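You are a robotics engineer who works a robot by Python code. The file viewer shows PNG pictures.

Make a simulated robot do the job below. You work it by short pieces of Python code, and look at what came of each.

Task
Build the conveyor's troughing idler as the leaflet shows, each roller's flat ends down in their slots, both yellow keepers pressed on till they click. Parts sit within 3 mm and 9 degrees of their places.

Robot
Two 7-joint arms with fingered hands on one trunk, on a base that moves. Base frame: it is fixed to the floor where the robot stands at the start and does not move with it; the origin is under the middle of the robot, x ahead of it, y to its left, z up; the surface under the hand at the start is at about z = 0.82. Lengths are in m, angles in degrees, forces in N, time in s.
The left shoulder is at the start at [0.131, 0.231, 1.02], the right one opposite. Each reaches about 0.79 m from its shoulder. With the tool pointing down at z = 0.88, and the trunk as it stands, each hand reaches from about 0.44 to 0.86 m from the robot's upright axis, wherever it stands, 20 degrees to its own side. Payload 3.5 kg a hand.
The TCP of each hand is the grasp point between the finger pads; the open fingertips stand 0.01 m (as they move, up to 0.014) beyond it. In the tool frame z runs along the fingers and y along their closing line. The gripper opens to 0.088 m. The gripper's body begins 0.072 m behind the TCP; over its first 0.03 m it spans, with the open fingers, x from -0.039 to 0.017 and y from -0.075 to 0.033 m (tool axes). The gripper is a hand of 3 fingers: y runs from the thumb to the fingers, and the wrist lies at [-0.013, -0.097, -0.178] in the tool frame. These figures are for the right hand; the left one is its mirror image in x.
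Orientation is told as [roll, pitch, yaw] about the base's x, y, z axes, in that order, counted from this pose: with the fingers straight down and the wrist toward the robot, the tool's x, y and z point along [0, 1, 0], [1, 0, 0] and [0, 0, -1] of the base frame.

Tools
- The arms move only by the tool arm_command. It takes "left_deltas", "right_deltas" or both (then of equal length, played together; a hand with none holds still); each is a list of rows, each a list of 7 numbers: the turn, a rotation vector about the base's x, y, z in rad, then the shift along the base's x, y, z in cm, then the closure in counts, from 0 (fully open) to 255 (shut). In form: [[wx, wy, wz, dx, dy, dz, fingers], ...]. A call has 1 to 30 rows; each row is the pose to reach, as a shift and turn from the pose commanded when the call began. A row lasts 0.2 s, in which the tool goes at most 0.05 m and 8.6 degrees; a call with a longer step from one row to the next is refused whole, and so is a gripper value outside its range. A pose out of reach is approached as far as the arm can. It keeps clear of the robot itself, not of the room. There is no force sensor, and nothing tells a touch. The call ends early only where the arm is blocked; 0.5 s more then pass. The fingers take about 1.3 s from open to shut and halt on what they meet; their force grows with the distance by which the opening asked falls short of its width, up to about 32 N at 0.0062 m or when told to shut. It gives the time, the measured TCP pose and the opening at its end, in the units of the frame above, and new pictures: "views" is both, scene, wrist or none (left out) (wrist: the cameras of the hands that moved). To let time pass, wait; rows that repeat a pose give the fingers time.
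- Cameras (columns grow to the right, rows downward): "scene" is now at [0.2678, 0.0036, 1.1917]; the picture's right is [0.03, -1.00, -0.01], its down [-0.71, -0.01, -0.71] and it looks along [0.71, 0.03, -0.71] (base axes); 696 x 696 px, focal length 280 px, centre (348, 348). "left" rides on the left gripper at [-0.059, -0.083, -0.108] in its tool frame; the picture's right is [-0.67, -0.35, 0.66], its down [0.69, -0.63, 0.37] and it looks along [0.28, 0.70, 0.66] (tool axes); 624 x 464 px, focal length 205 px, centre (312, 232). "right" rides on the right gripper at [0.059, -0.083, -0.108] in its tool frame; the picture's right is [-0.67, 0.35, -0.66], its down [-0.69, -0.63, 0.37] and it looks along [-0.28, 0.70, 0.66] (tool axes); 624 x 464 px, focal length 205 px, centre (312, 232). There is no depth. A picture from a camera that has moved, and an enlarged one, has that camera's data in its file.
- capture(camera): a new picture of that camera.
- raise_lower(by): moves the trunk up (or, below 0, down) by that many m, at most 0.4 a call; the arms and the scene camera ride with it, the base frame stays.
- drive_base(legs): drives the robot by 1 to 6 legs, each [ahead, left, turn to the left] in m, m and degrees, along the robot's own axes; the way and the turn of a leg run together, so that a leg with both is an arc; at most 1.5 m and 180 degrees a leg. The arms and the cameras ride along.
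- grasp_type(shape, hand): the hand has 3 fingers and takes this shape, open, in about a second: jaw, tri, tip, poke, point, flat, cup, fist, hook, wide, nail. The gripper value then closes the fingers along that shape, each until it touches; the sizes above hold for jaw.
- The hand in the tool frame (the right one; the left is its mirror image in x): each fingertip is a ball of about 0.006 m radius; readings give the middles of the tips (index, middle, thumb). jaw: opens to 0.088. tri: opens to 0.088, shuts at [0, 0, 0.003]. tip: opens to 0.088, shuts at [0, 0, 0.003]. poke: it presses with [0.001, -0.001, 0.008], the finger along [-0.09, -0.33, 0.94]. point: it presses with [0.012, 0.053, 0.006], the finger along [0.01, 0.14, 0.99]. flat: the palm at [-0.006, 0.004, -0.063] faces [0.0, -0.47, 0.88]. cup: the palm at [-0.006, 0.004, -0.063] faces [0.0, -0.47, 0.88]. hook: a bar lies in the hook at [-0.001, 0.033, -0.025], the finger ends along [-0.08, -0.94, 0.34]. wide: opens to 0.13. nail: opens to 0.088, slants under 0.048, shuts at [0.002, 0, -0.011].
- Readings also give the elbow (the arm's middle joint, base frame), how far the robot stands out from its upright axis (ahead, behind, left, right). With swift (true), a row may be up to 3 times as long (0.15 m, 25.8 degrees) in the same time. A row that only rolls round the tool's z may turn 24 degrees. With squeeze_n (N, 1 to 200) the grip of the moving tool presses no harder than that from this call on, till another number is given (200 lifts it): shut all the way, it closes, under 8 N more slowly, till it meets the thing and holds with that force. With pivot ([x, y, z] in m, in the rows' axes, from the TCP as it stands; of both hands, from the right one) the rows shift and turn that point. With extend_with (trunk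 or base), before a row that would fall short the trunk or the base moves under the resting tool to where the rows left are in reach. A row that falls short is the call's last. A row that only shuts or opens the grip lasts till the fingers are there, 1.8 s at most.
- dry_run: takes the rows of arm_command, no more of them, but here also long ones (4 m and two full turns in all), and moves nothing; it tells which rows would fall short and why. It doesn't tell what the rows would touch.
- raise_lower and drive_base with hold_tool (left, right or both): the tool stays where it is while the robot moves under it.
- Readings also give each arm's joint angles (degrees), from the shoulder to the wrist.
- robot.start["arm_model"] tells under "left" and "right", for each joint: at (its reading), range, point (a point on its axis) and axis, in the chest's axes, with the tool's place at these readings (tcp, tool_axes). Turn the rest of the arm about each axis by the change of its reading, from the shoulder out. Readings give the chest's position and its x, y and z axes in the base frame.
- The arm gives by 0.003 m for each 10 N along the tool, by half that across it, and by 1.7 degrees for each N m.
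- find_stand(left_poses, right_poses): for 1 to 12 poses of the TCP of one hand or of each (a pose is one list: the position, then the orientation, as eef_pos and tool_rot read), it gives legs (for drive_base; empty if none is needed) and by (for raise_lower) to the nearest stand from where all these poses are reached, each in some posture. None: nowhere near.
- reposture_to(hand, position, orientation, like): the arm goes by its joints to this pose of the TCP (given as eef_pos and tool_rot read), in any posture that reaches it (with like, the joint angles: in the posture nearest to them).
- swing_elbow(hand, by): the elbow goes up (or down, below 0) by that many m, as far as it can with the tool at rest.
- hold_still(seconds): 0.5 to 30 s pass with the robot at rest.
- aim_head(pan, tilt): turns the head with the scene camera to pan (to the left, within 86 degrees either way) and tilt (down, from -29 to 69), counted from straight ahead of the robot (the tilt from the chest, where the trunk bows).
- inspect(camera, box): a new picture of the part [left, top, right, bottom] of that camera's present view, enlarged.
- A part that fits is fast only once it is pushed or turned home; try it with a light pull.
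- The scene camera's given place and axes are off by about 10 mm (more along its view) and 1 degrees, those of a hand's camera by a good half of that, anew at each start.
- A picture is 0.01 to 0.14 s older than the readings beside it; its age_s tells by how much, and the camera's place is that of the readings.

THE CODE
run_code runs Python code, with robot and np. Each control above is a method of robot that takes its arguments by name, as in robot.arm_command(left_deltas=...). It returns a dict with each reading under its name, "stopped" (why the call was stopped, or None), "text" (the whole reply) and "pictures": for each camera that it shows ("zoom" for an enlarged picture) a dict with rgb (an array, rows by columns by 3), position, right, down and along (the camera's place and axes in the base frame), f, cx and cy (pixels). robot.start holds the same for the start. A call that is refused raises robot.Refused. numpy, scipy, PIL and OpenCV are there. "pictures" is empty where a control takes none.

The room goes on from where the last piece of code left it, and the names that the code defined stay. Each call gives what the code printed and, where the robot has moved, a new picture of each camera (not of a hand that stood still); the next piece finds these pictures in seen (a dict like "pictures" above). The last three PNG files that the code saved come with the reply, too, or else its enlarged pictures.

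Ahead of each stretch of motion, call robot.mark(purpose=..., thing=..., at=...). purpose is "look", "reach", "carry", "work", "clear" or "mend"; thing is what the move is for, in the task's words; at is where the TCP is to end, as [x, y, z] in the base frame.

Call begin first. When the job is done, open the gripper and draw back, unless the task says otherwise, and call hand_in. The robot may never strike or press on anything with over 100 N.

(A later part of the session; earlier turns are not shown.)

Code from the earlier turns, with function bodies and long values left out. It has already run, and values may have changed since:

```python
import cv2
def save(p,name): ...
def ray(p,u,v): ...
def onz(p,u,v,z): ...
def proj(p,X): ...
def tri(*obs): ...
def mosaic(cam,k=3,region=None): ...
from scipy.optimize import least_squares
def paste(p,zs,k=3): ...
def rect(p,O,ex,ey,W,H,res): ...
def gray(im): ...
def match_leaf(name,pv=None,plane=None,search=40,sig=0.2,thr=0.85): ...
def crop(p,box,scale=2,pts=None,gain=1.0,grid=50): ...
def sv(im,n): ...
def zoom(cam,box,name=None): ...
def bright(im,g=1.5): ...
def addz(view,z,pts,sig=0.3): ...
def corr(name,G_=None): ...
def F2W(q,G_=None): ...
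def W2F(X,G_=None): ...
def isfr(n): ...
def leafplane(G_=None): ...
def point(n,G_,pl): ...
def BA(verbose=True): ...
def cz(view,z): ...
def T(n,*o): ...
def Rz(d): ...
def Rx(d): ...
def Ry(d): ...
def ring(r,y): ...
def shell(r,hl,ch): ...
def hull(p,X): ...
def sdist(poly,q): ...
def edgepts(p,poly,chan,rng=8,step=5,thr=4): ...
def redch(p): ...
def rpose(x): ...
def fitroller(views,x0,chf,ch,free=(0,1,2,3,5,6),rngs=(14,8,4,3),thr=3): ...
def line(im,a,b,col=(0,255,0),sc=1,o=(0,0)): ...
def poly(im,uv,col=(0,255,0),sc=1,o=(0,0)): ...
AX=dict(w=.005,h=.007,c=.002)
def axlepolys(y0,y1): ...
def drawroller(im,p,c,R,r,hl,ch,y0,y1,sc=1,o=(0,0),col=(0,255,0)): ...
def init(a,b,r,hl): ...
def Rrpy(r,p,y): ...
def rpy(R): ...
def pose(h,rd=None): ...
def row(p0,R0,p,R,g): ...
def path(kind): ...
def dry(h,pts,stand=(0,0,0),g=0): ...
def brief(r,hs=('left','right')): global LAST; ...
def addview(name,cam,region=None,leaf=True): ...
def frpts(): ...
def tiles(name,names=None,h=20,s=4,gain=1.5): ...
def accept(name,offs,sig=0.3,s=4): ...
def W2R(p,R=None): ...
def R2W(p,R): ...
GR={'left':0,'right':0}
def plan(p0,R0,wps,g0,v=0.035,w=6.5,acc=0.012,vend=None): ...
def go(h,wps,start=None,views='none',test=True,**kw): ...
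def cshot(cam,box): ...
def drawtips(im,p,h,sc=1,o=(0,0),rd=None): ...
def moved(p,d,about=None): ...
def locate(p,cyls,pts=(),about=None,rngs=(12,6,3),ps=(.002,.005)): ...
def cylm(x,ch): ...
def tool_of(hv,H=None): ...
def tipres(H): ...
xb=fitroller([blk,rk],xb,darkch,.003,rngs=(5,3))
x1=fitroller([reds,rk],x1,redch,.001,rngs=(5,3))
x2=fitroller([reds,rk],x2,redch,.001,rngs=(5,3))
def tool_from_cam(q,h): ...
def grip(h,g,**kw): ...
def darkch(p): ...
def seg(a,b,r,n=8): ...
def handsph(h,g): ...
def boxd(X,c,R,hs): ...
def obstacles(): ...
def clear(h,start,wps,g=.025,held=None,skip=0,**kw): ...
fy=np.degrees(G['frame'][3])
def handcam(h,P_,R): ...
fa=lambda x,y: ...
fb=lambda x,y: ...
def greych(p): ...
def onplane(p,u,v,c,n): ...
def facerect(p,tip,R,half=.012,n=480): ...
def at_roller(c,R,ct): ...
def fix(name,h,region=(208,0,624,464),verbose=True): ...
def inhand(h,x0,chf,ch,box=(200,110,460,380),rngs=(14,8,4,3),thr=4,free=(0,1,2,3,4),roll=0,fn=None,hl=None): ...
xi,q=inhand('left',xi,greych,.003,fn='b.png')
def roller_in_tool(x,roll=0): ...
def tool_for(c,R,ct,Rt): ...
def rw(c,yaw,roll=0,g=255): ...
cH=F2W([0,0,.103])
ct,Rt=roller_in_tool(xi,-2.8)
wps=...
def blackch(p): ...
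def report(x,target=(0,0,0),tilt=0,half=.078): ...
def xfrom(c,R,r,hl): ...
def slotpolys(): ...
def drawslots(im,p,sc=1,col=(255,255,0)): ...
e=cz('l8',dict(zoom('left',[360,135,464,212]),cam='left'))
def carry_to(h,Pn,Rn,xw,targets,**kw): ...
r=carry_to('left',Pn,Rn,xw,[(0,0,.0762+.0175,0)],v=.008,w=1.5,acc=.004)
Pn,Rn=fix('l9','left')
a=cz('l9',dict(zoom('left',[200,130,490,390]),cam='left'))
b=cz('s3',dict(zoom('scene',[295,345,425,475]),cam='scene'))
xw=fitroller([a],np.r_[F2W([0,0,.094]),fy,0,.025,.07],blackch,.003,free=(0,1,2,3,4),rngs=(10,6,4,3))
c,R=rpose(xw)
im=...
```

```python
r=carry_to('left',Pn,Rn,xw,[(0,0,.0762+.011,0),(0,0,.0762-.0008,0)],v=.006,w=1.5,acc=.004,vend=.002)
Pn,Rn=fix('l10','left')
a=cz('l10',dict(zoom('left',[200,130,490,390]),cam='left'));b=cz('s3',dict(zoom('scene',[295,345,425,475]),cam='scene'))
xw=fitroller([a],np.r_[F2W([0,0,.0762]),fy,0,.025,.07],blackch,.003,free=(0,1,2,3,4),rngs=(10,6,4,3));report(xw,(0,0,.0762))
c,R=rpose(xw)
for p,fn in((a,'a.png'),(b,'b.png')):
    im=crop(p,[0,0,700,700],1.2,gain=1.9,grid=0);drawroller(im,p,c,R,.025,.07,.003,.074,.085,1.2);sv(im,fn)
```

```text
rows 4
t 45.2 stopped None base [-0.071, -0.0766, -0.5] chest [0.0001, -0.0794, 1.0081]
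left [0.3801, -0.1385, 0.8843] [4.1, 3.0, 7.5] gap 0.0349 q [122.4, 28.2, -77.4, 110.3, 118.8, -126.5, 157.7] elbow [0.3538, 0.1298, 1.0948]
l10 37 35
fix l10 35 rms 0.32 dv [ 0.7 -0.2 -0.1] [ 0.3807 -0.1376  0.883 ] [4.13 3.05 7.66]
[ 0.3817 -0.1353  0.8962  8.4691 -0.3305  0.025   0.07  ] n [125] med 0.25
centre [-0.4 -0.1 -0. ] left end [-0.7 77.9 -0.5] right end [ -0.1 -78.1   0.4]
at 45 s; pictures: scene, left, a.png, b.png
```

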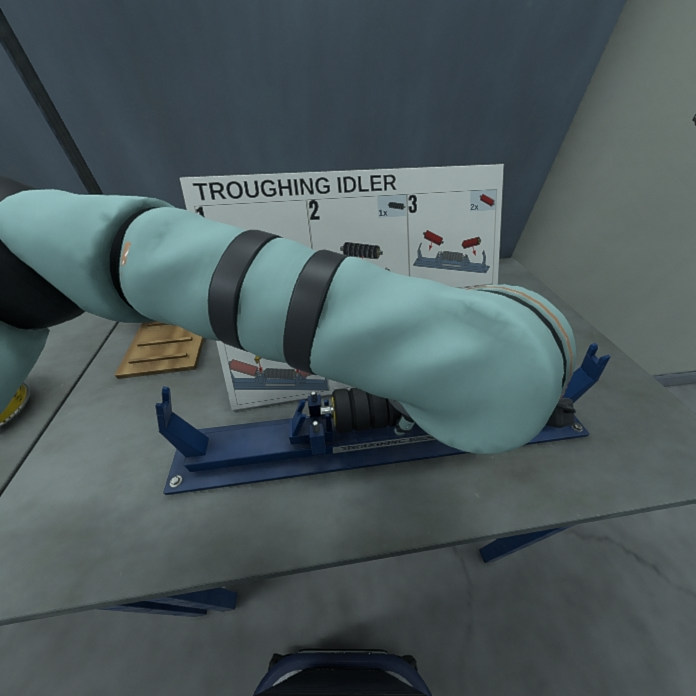

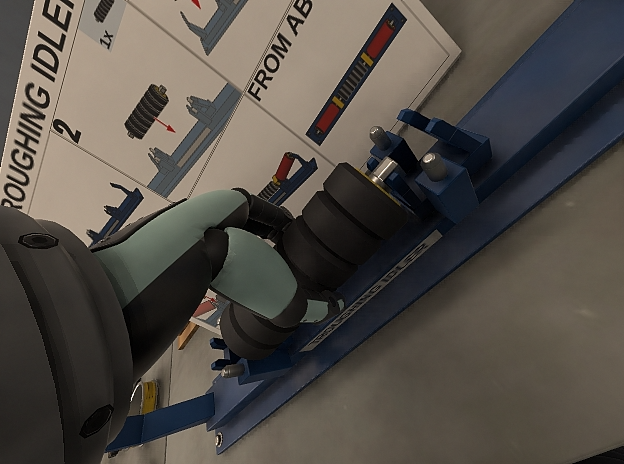

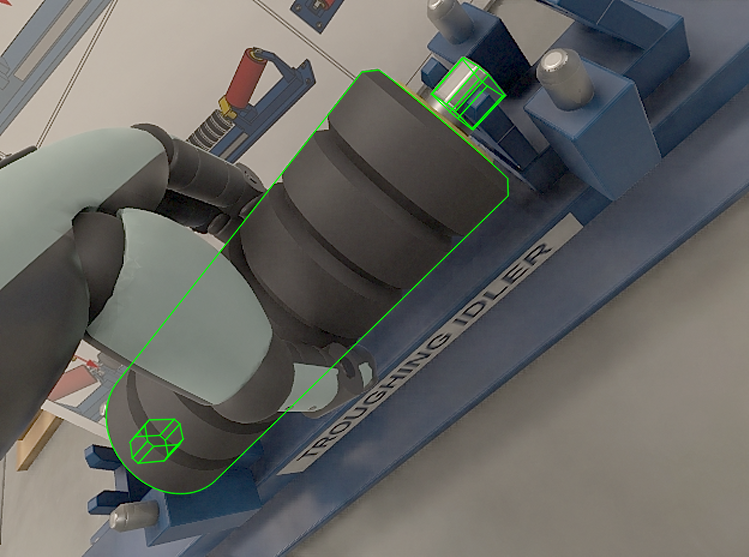

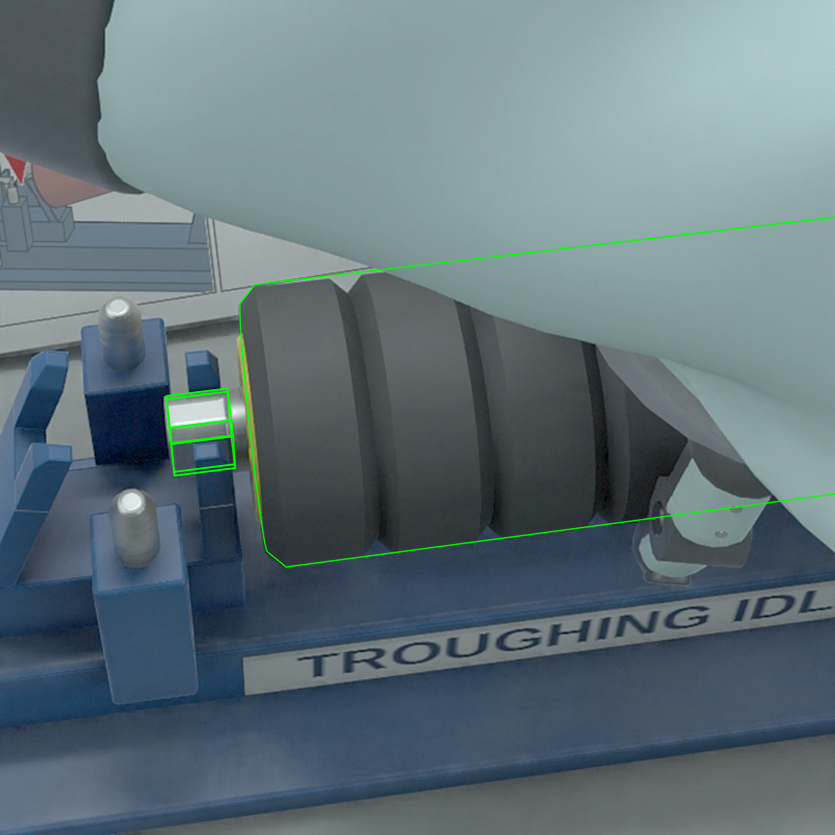

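```python
Rg=Rrpy(0,0,10.5);ctR=np.array([.0012,0,-.011])
pg=x1[:3]-Rg@ctR;pre=pg+[0,0,.052]
wps=[(Pn+[.001,0,.05],Rn,55),(np.array([.385,-.06,.995]),Rrpy(2,1,8),55),(np.array([.41,.12,1.01]),Rrpy(0,0,9),55),(np.array([.51,.235,.985]),Rg,55),(pre+[-.012,0,.03],Rg,55),(pre,Rg,55)]
clear('left',(Pn,Rn),wps+[(pg,Rg,55)],g=.035)
robot.mark(purpose='clear',thing='black centre roller',at=list(Pn+[0,0,.05]))
r=grip('left',55)
robot.mark(purpose='reach',thing='red wing roller (near one)',at=list(pg))
r=go('left',wps,start=(Pn,Rn),v=.04,acc=.009,vend=.007);print(pre)
```

```text
59 {'leaf': (np.float64(0.036), 51, 33), 'table': (np.float64(0.013), 58, 0), 'beam': (np.float64(0.035), 0, 8), 'outerL': (np.float64(0.04), 25, 0), 'innerR': (np.float64(0.058), 0, 13)}
t 46.6 stopped None base [-0.071, -0.0766, -0.5] chest [-0.0011, -0.0789, 1.0062]
left [0.3801, -0.1385, 0.8838] [4.1, 3.0, 7.5] gap 0.069 q [122.2, 28.2, -77.5, 110.2, 118.6, -126.5, 157.5] elbow [0.3512, 0.1297, 1.0949]
[[-0.0049, 0.0399, 0.0038], [0.0088, 0.042, 0.0032], [-0.0003, -0.0403, 0.0032]]
rows 21
t 52.0 stopped None base [-0.071, -0.0766, -0.5] chest [-0.0019, -0.0775, 1.0099]
left [0.6249, 0.2531, 0.8956] [0.0, 0.0, 10.2] gap 0.0691 q [83.2, 68.2, -42.7, 82.7, 88.1, -93.0, 68.9] elbow [0.2726, 0.3683, 1.0022]
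[0.6242 0.2533 0.8973]
at 52 s; pictures: scene, left
```

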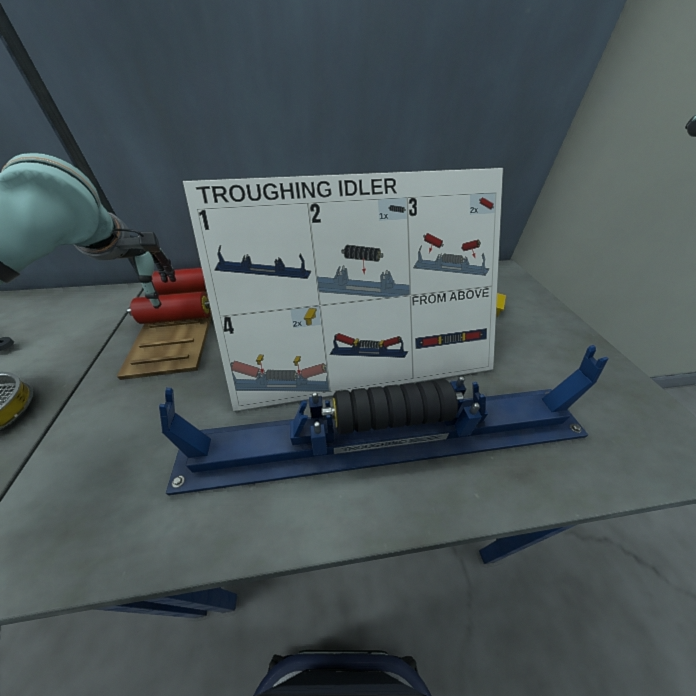

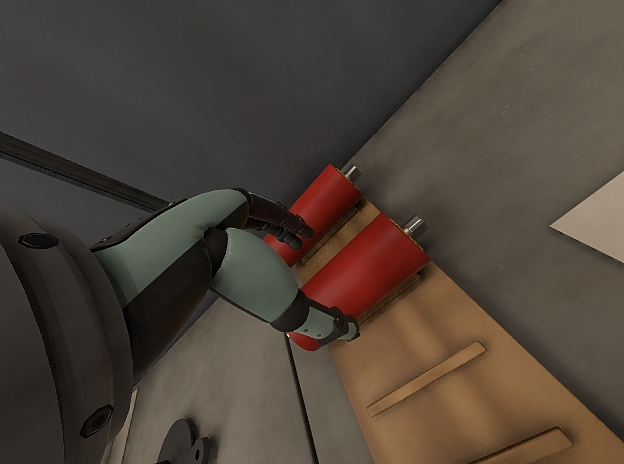

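```python
fix('s4','scene',(100,160,520,500))
b=cz('s4',dict(zoom('scene',[310,330,480,500]),cam='scene'))
xw=fitroller([b],np.r_[F2W([0,0,.0762]),fy,0,.025,.07],blackch,.003,free=(0,1,2,3,4),rngs=(6,4,3));report(xw,(0,0,.0762))
a=cshot('left',[250,150,480,370]);Pt,Rt_=R2W(*pose('left'))
d=locate(a,[(cylm(x1,.001),redch),(cylm(x2,.001),redch)],about=Pt,rngs=(10,6,3),ps=(.002,.002));a=moved(a,d,Pt)
Pn,Rn=tool_from_cam(a,'left');print(Pn,rpy(Rn),'roller in tool',Rn.T@(x1[:3]-Pn))
im=crop(a,[0,0,700,700],1.4,gain=1.6,grid=0)
for x in(x1,x2):drawroller(im,a,*rpose(x),.0248,.06,.001,.064,.075,1.4)
sv(im,'a.png')
k=moved(cshot('left',[440,320,600,464]),d,Pt);sv(crop(k,[0,0,700,700],1.4,gain=1.4),'b.png')
s_=cz('s4',dict(zoom('scene',[110,275,226,391]),cam='scene'));sv(crop(s_,[0,200,700,700],1.4,gain=1.4),'c.png')
```

```text
s4 69 67
scene dv [ 0.5122 -0.2013  0.2756] [ 0.0166 -0.0031 -0.0118]
[ 0.3827 -0.1357  0.8938  7.0223 -1.9777  0.025   0.07  ] n [180] med 0.48
centre [ 0.5 -0.6 -2.4] left end [ 2.2 77.3 -5.1] right end [ -1.1 -78.5   0.3]
shift mm [0.9 0.1 0.2] turn [-0.03  0.12  0.04] sd [0.1 0.1 0.2]
[0.6242 0.2547 0.8958] [ 0.1343  0.1204 10.3508] roller in tool [-0.0003 -0.0002  0.0396]
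at 52 s; pictures: a.png, b.png, c.png
```

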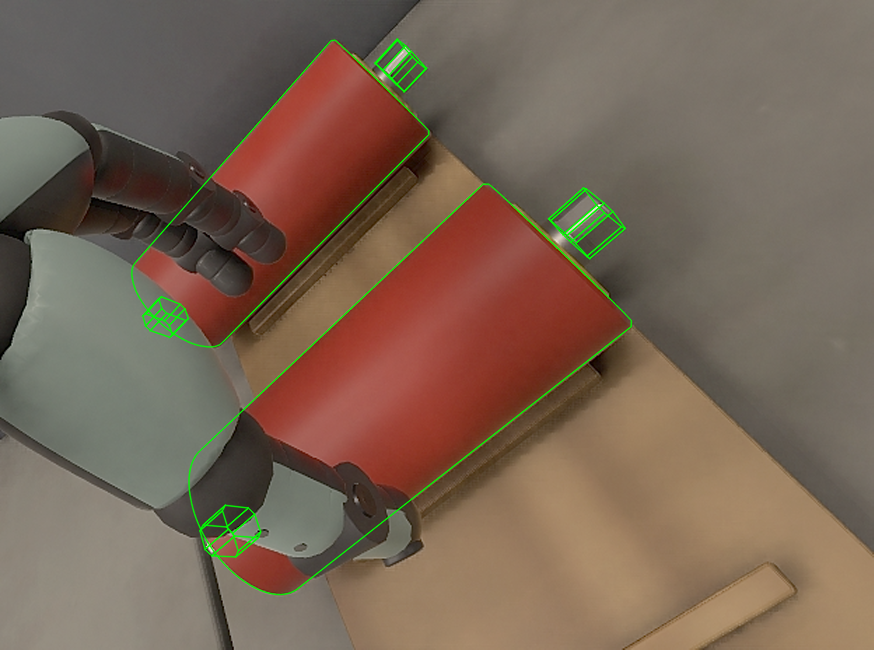

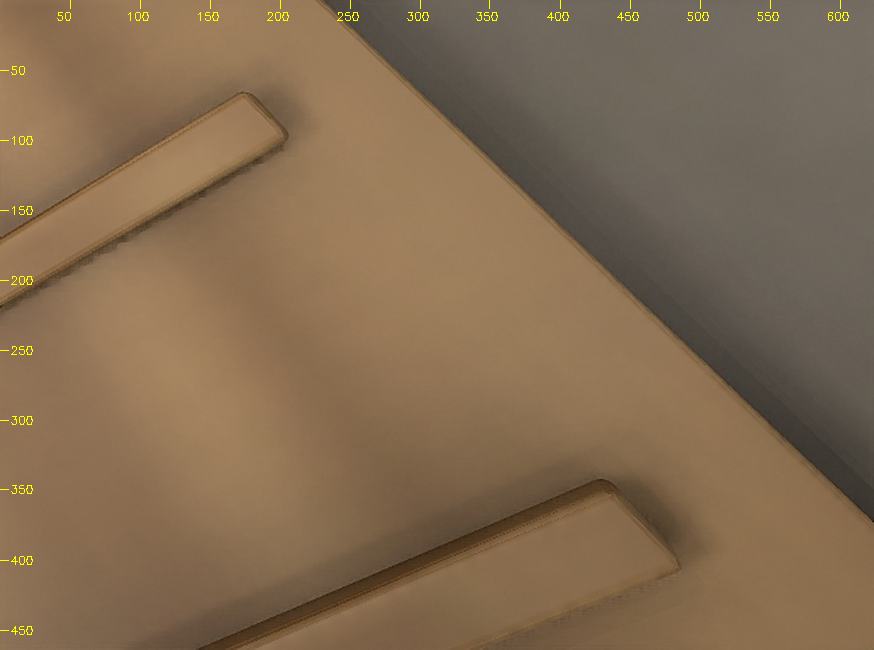

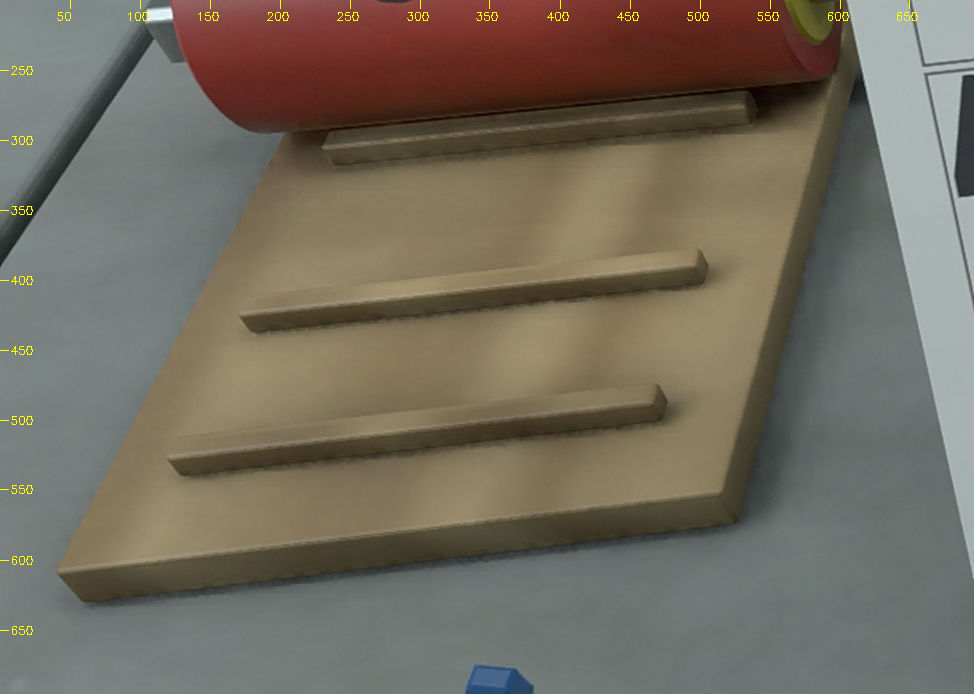

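```python
for ua,ub in(((174,66),(499,378)),((206,96),(497,388)),((435,349),(470,474)),((487,404),(467,484))):
    X,e=tri((k,*ua),(s_,*ub));print(np.round(Rz(10.5).T@(X-xb[:3])*1e3,1),e)
im=crop(b,[0,100,700,560],1.4,gain=1.9,grid=0);drawroller(im,b,F2W([0,0,.0762]),Rz(fy),.025,.07,.003,.074,.085,1.4,(0,100));sv(im,'a.png')
```

```text
[ 23.3 -44.5 -19.3] [array([ 0.1, -0.3]), array([-0.2,  0.1])]
[ 17.6 -45.3 -18.4] [array([ 0.5, -1. ]), array([-0.7,  0.2])]
[-17.4 -44.6 -19.4] [array([ 0.4, -0.8]), array([-0.5,  0.1])]
[-22.8 -45.1 -18. ] [array([ 1.4, -2.8]), array([-1.7,  0.4])]
at 52 s; pictures: a.png
```

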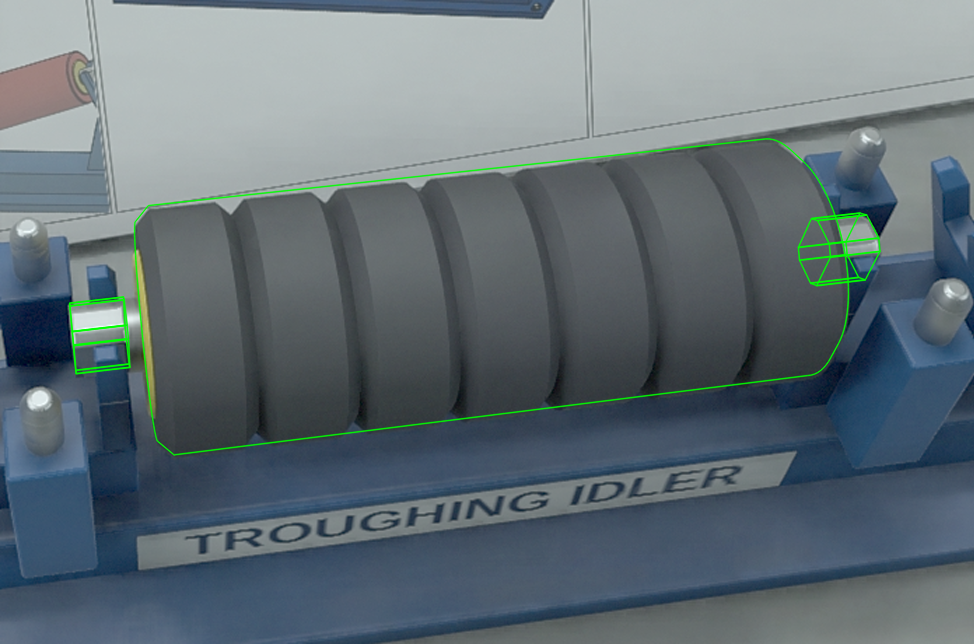

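```python
ctR=np.array([.0028,.0002,-.0083]);pg=x1[:3]-Rg@ctR
r=go('left',[(pg,Rg,55)],start=(Pn,Rn),v=.02,acc=.006);print(pg)
r=grip('left',255,squeeze_n=16)
xi,q=inhand('left',[0,.0028,.0083,0,0,.0247,.06],redch,.001,fn='a.png',thr=3)
```

```text
rows 5
t 53.2 stopped None base [-0.071, -0.0766, -0.5] chest [-0.0019, -0.0775, 1.0099]
left [0.6264, 0.2493, 0.8492] [-0.2, -0.6, 10.7] gap 0.0691 q [78.1, 66.8, -43.5, 84.1, 81.9, -87.2, 69.8] elbow [0.2686, 0.37, 0.9774]
[0.6243 0.2517 0.848 ]
t 55.0 stopped None base [-0.071, -0.0766, -0.5] chest [-0.0017, -0.0773, 1.0098]
left [0.6243, 0.2496, 0.8478] [-0.2, -0.5, 10.7] gap 0.0406 q [78.1, 66.9, -43.5, 84.1, 81.9, -87.2, 69.9] elbow [0.2666, 0.3716, 0.9782]
[[-0.005, 0.0266, 0.0039], [0.0091, 0.0263, 0.0035], [0.0, -0.0285, 0.0021]]
[-0.0004  0.004   0.0073 -0.3871  0.026   0.0247  0.06  ] n [133] med 0.25
at 55 s; pictures: scene, left, a.png
```

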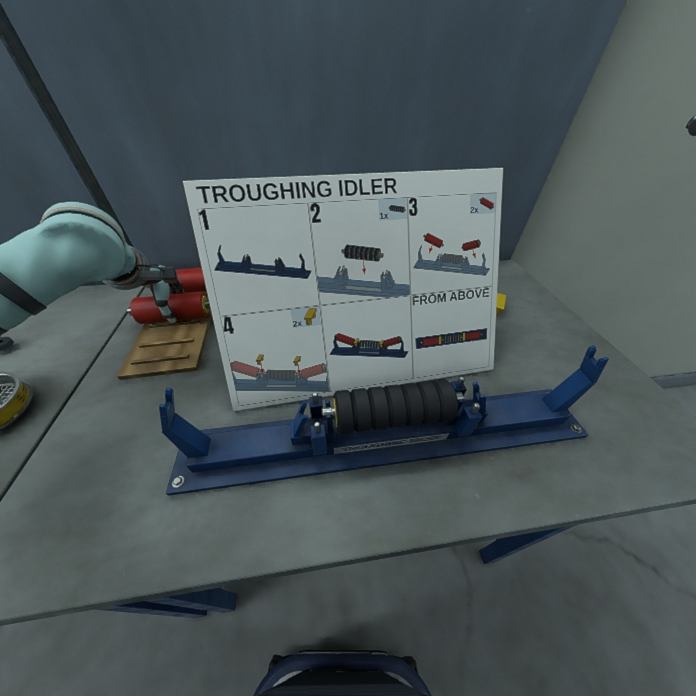

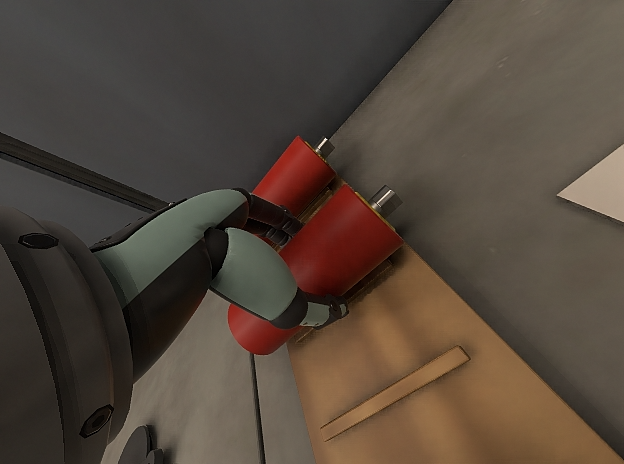

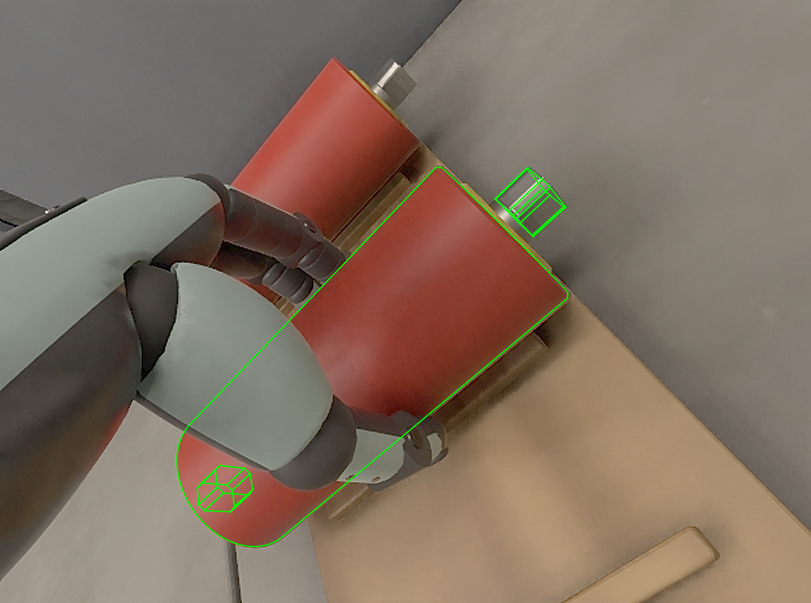

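```python
robot.mark(purpose='carry',thing='red wing roller to the left wing',at=list(F2W([0,.174,.097])))
r=robot.arm_command(left_deltas=[[0,0,0,0,0,.3,255],[0,0,0,0,0,.9,255],[0,0,0,0,0,1.4,255]],views='none');brief(r,('left',));print(r['left_fingertips'])
xi,q=inhand('left',xi,redch,.001,fn='a.png',thr=3)
```

```text
t 55.9 stopped None base [-0.071, -0.0766, -0.5] chest [-0.0002, -0.0786, 1.0099]
left [0.6263, 0.2491, 0.862] [-0.2, -0.6, 10.7] gap 0.0394 q [79.5, 67.2, -43.2, 84.1, 83.6, -89.0, 70.1] elbow [0.2721, 0.369, 0.9821]
[[-0.005, 0.0266, 0.0039], [0.0091, 0.0263, 0.0035], [0.0, -0.0268, 0.0016]]
[ 0.      0.0058  0.0066 -0.2987 -2.1403  0.0247  0.06  ] n [118] med 0.28
at 56 s; pictures: scene, left, a.png
```

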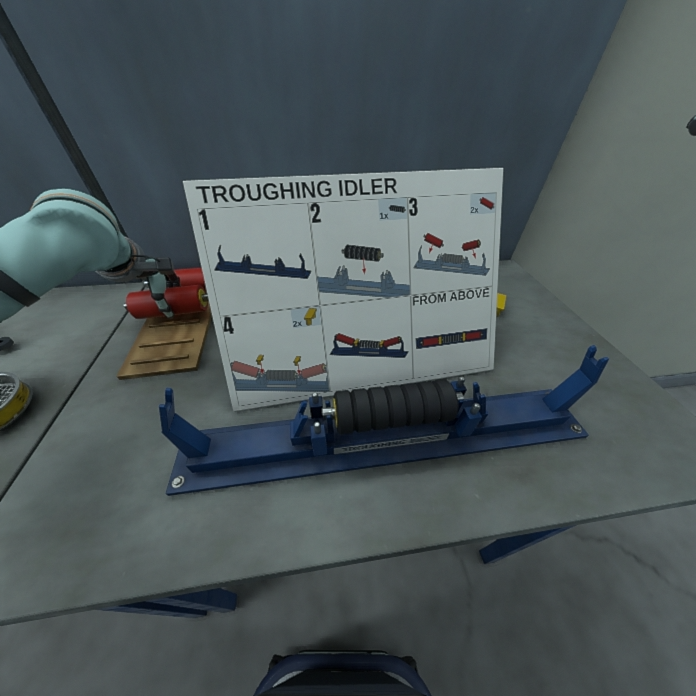

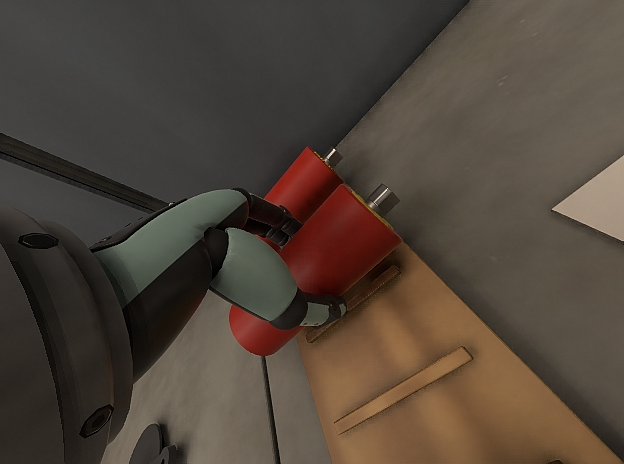

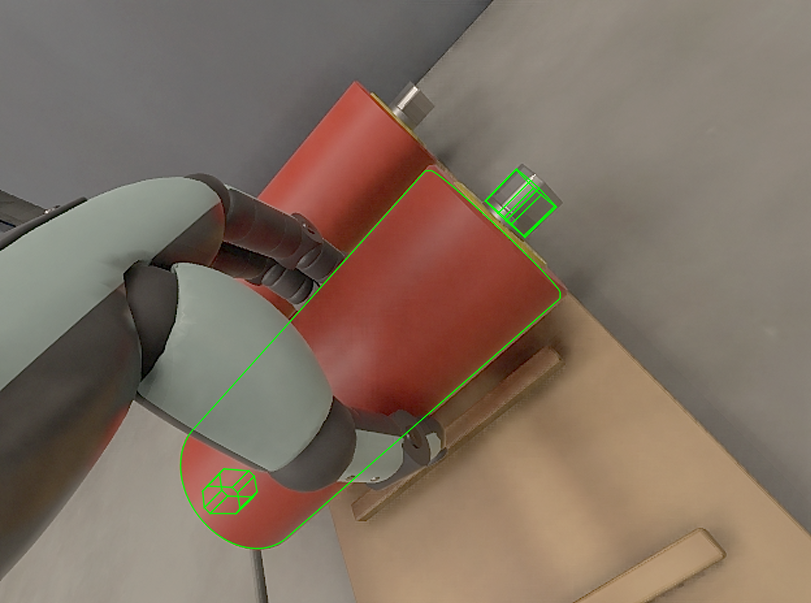

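```python
def fitroller(views,x0,chf,ch,free=(0,1,2,3,5,6),rngs=(14,8,4,3),thr=3,show=False):
    x=np.array(x0,float);free=list(free);chs=[chf(p) for p in views]
    def model(x):
        c,R=rpose(x);return c+shell(x[5],x[6],ch)@R.T
    sc_=np.array([.001,.001,.001,1,1,.001,.001])[free]
    for rng in rngs:
        E=[edgepts(p,hull(p,model(x)),c,rng,step=3,thr=thr) for p,c in zip(views,chs)]
        c,R=rpose(x)
        for i,p in enumerate(views):
            for s in(1,-1):
                if (p['position']-c)@R[:,1]*s>x[6]-.03:
                    E[i]=E[i][sdist(hull(p,c+np.vstack([ring(.018,s*(x[6]-.001)),ring(.018,s*(x[6]+.003)),ring(.008,s*(x[6]+.015))])@R.T),E[i])>1]
        def f(y):
            xx=x.copy();xx[free]=y;M=model(xx);return np.concatenate([sdist(hull(p,M),e) for p,e in zip(views,E)])
        s=least_squares(f,x[free],loss='cauchy',f_scale=max(0.6,rng/6),x_scale=sc_);x[free]=s.x
    global EDG;EDG=E
    print(np.round(x,4),'n',[len(e) for e in E],'med',np.median(np.abs(s.fun)).round(2));return x
xi,q=inhand('left',[0,.004,.0073,0,-2,.0247,.06],redch,.001,fn='a.png',thr=3,rngs=(8,5,3))
Pt,Rt_=R2W(*pose('left'));a=cshot('left',[200,110,460,380])
d=locate(a,[(cylm(x2,.001),redch)],about=Pt,rngs=(5,3),ps=(.001,.002));Pn,Rn=tool_from_cam(moved(a,d,Pt),'left')
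ct,Rt=roller_in_tool(xi);c=Pn+Rn@ct;print(c)
WL=np.array([0,.1711,.1051]);nL=Rx(20)@[0,0,1]
heldR=[(cc+ct,rr) for cc,rr in seg((-.038,0,0),(.038,0,0),.026)+seg((-.068,0,0),(.068,0,0),.008)+seg((-.05,.015,.0),(.05,.015,0),.012)+seg((-.05,0,.015),(.05,0,.015),.012)]
cH=F2W(WL+nL*.03)
wps=[rw(c+[-.008,0,.035],10.5,-1),rw([.53,.24,.965],10,2),rw([.425,.185,1.01],9,8),rw([.378,.08,1.022],fy,16),rw(F2W(WL+nL*.065),fy,20),rw(cH,fy,20)]
clear('left',(Pn,Rn),wps,g=.021,held=heldR)
rows=plan(*W2R(Pn,Rn),[W2R(p,R)+(g,) for p,R,g in wps],255,v=.03,w=5,acc=.007,vend=.005);print(len(rows),robot.dry_run(left_deltas=rows)['text'],rpy(wps[-1][1]),[w[0] for w in wps])
```

```text
[-0.0003  0.0048  0.007  -0.0617 -1.7717  0.0247  0.06  ] n [168] med 0.25
shift mm [-0.3 -0.  -0.2] turn [-0.03 -0.    0.01] sd [0.8 0.3 0.5]
[0.6231 0.2549 0.869 ]
43 {'leaf': (np.float64(0.031), 5, 33), 'table': (np.float64(0.034), 0, 58), 'beam': (np.float64(0.058), 42, 58), 'outerL': (np.float64(0.001), 42, 65), 'innerL': (np.float64(-0.001), 42, 58)}
21 every row is in reach
left fingertips at the last pose, as now bent (base frame): [[0.387, 0.022, 0.941], [0.385, 0.034, 0.946], [0.334, 0.018, 0.944]] [21.7717 -0.0229  8.2959] [array([0.6162, 0.2503, 0.897 ]), array([0.531 , 0.2358, 0.9577]), array([0.4258, 0.1816, 1.0023]), array([0.3786, 0.0776, 1.0139]), array([0.3614, 0.0104, 0.9779]), array([0.3597, 0.0222, 0.945 ])]
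at 56 s; pictures: scene, a.png
```

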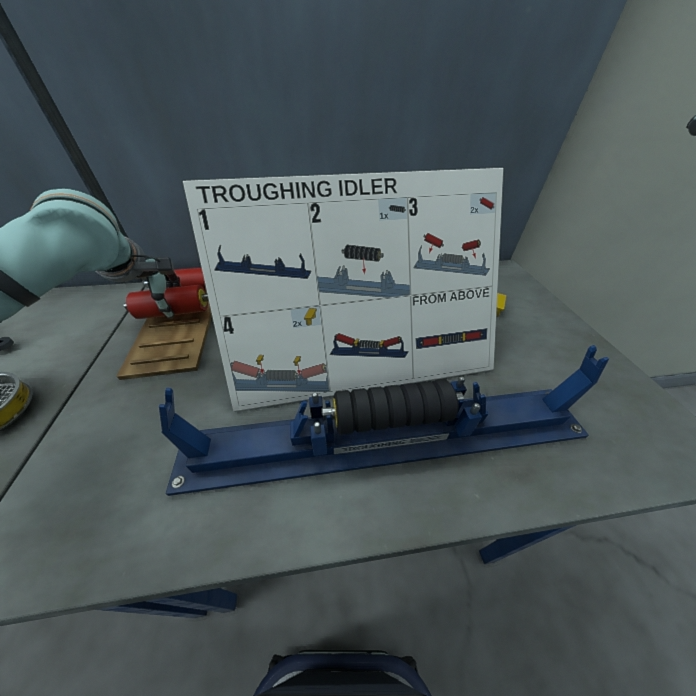

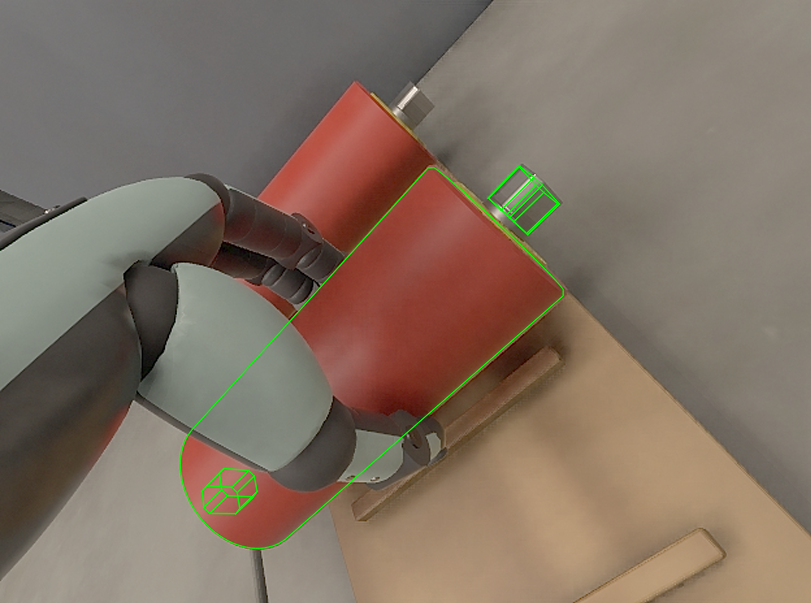

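```python
cH=F2W(WL+nL*.034)
wps[-2:]=[rw(F2W(WL+nL*.068),fy,20),rw(cH,fy,20)]
r=go('left',wps,start=(Pn,Rn),v=.03,w=5,acc=.007,vend=.005);print(wps[-1][0],r['left_fingertips'])
```

```text
rows 21
t 61.2 stopped None base [-0.071, -0.0766, -0.5] chest [-0.0016, -0.0784, 1.0071]
left [0.3579, 0.0214, 0.95] [21.6, 0.2, 8.0] gap 0.0386 q [142.8, 52.0, -90.8, 129.4, 136.3, -126.2, 147.4] elbow [0.288, 0.2296, 1.2048]
[0.3599 0.0209 0.9488] [[-0.0054, 0.0249, 0.0041], [0.0091, 0.0263, 0.0035], [-0.0001, -0.0271, 0.0026]]
at 61 s; pictures: scene, left
```

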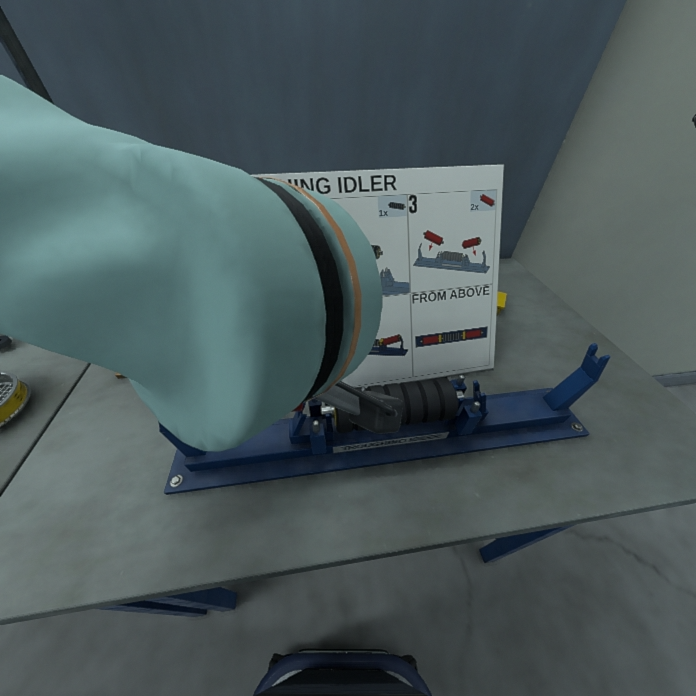

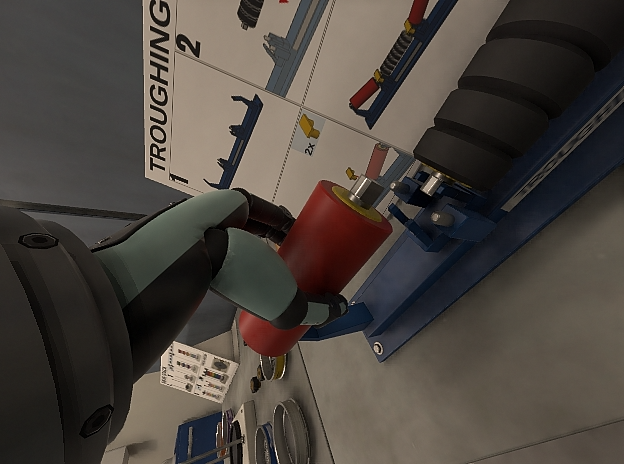

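```python
Pn,Rn=fix('l11','left')
a=cz('l11',dict(zoom('left',[210,150,470,380]),cam='left'))
c=Pn+Rn@ct
xw=fitroller([a],np.r_[c,fy,8,.0247,.06],redch,.001,free=(0,1,2,3,4),rngs=(25,14,8,4,3));report(xw,WL,20,.068)
c,R=rpose(xw);print('in tool',Rn.T@(c-Pn))
im=crop(a,[0,0,700,700],1.6,gain=1.7,grid=0);drawroller(im,a,c,R,.0247,.06,.001,.064,.075,1.6);drawslots(im,a,1.6);sv(im,'a.png')
rr=cshot('right',[0,100,208,254]);sv(bright(rr['rgb']),'b.png')
```

```text
l11 28 28
fix l11 28 rms 0.38 dv [-0.6  0.2  1.3] [0.3575 0.0227 0.95  ] [21.72  0.06  8.16]
[0.3568 0.0247 0.9599 9.1706 9.0114 0.0247 0.06  ] n [207] med 0.32
centre [-2.3  3.2 35.9] left end [-3.4 70.  22.9] right end [ -1.2 -63.5  48.9]
in tool [ 0.0056 -0.0005 -0.0085]
at 61 s; pictures: a.png, b.png
```

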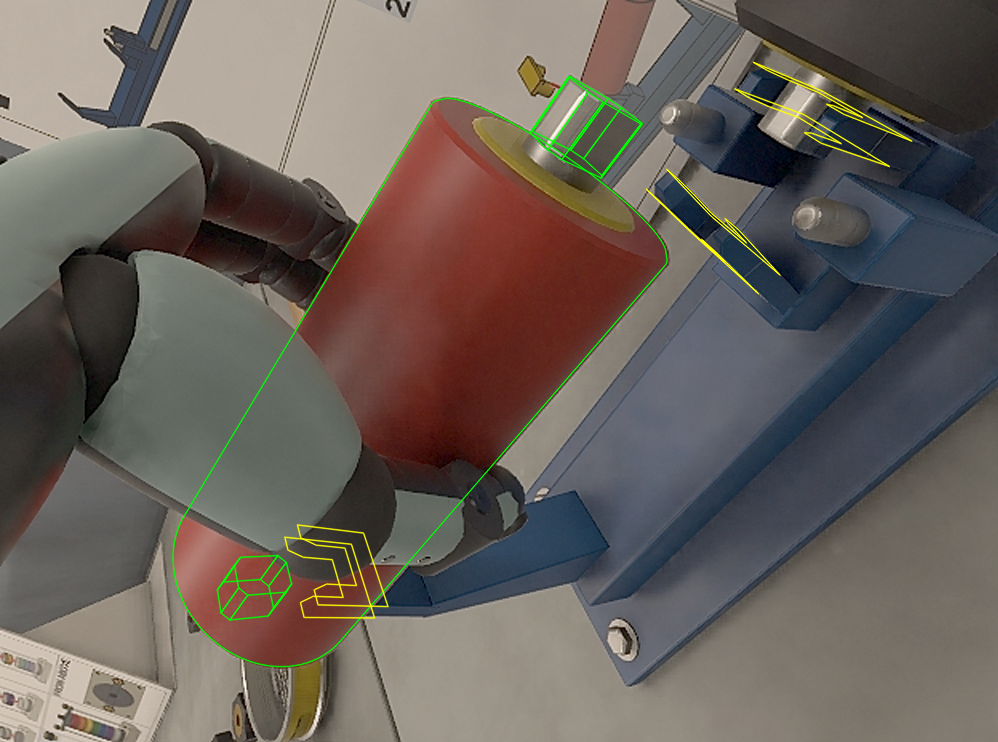

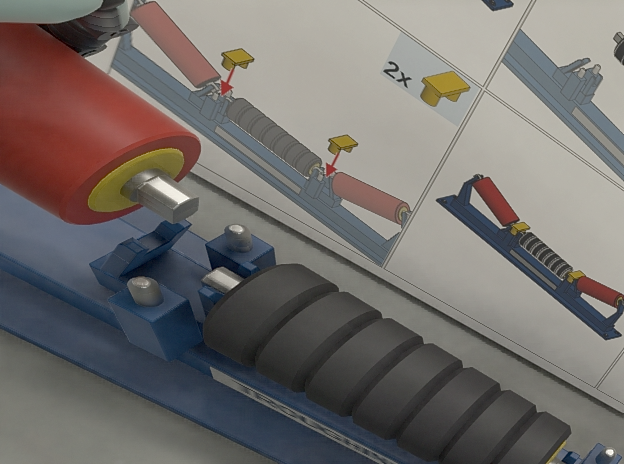

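```python
def wing(W,n,d,t): return tuple(W+n*d)+(t,)
r=carry_to('left',Pn,Rn,xw,[wing(WL,nL,.029,16),wing(WL,nL,.0205,20)],v=.008,w=3,acc=.004)
def measure(name,W,t,d,rngs=(14,8,4,3),h='left'):
    global Pn,Rn,xw,a
    Pn,Rn=fix(name,h)
    a=cz(name,dict(zoom(h,[210,150,470,380]),cam=h))
    xw=fitroller([a],np.r_[F2W(W+Rx(t)@[0,0,d]),fy,t,.0247,.06],redch,.001,free=(0,1,2,3,4),rngs=rngs);report(xw,W,t,.068)
    c,R=rpose(xw);print('in tool',Rn.T@(c-Pn),'tilt in tool',round(xw[4]-rpy(Rn)[0],1))
    im=crop(a,[0,0,700,700],1.4,gain=1.7,grid=0);drawroller(im,a,c,R,.0247,.06,.001,.064,.075,1.4);drawslots(im,a,1.4);sv(im,'a.png')
if r:
    measure('l12',WL,20,.0205)
    rr=cshot('right',[0,130,130,227]);c,R=rpose(xw)
    im=crop(rr,[0,0,700,700],1.4,gain=1.5,grid=0);drawroller(im,rr,c,R,.0247,.06,.001,.064,.075,1.4);drawslots(im,rr,1.4);sv(im,'b.png')
```

```text
rows 5
t 62.6 stopped None base [-0.071, -0.0766, -0.5] chest [-0.0013, -0.0785, 1.0071]
left [0.3603, 0.026, 0.9332] [32.6, 0.3, 7.6] gap 0.0382 q [144.8, 44.8, -97.6, 126.2, 139.2, -129.9, 146.6] elbow [0.292, 0.1918, 1.2072]
l12 24 23
fix l12 23 rms 0.34 dv [0.9 0.5 0.3] [0.3607 0.0274 0.934 ] [32.66  0.31  7.51]
[ 0.3603  0.0271  0.9438  8.082  21.3827  0.0247  0.06  ] n [191] med 0.23
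centre [ 1.6 -0.5 20.1] left end [ 1.8 67.5 21.7] right end [  1.4 -68.5  18.4]
in tool [ 0.0051 -0.0004 -0.0084] tilt in tool -11.3
at 63 s; pictures: scene, left, a.png, b.png
```

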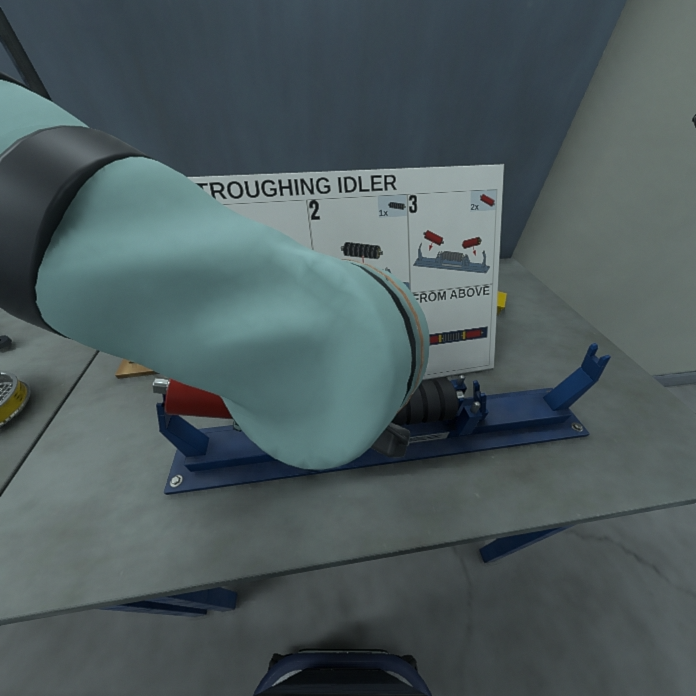

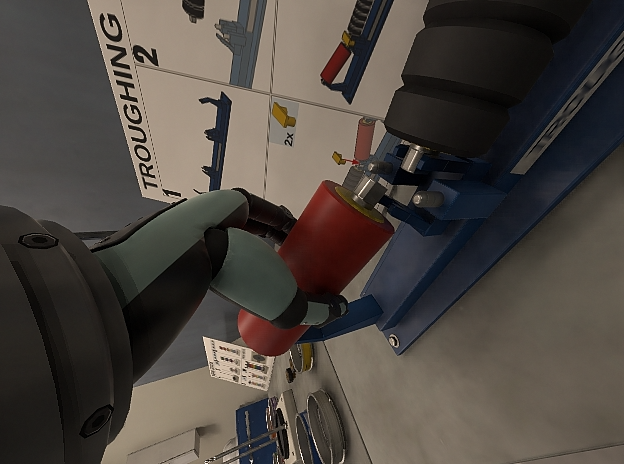

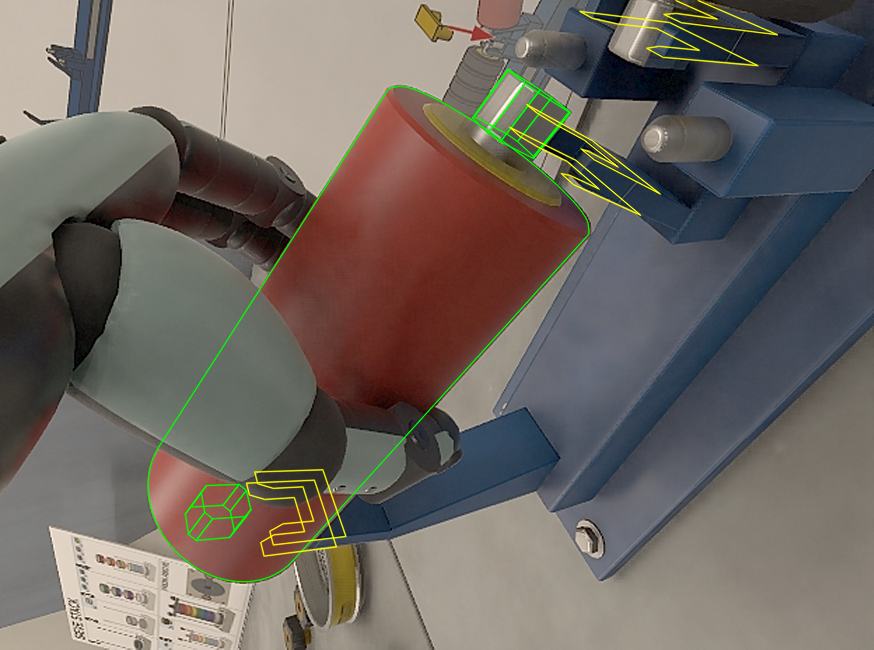

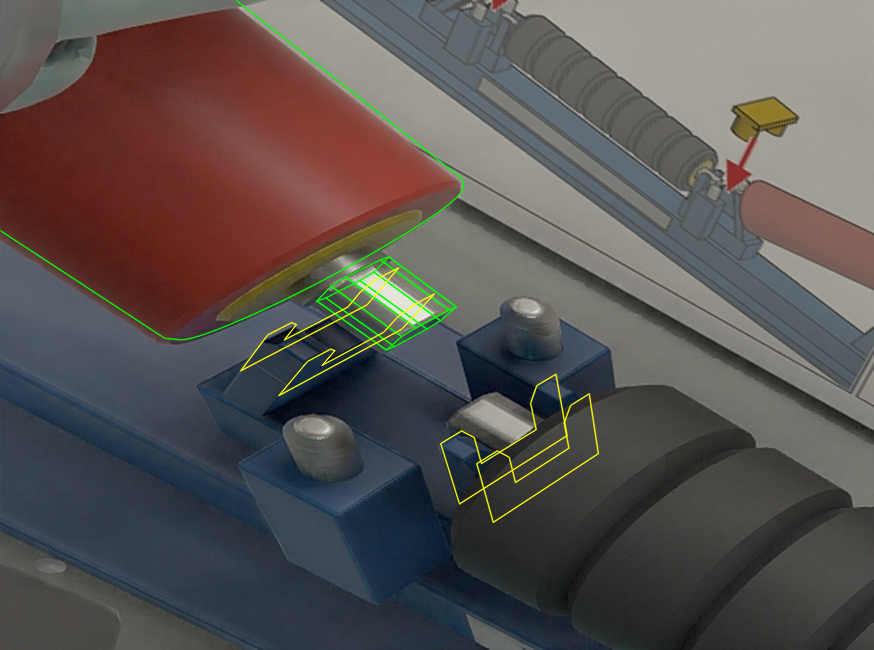

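```python
r=carry_to('left',Pn,Rn,xw,[wing(WL,nL,.0165,19.3),wing(WL,nL,.008,19.0),wing(WL,nL,-.001,19.0)],v=.006,w=1.5,acc=.004,vend=.002)
if r:
    measure('l13',WL,20,0)
    b=cshot('scene',[140,350,256,466]);c,R=rpose(xw)
    im=crop(b,[0,0,700,700],1.0,gain=1.7,grid=0);drawroller(im,b,c,R,.0247,.06,.001,.064,.075,1.0);sv(im,'b.png')
```

```text
rows 6
t 64.0 stopped None base [-0.071, -0.0766, -0.5] chest [-0.0006, -0.0795, 1.0127]
left [0.3592, 0.0331, 0.9139] [30.1, 0.5, 7.5] gap 0.0382 q [139.6, 46.0, -96.8, 129.4, 134.5, -129.0, 149.8] elbow [0.3031, 0.2047, 1.1931]
l13 24 23
fix l13 23 rms 0.32 dv [-0.2  0.1 -0.5] [0.3582 0.0337 0.9136] [30.22  0.4   7.49]
[ 0.3577  0.0337  0.9238  8.1692 20.2521  0.0247  0.06  ] n [191] med 0.23
centre [-0.1 -0.9 -1. ] left end [ 0.  67.1 -0.7] right end [ -0.1 -68.9  -1.3]
in tool [ 0.0052 -0.0005 -0.0088] tilt in tool -10.0
at 64 s; pictures: scene, left, a.png, b.png
```

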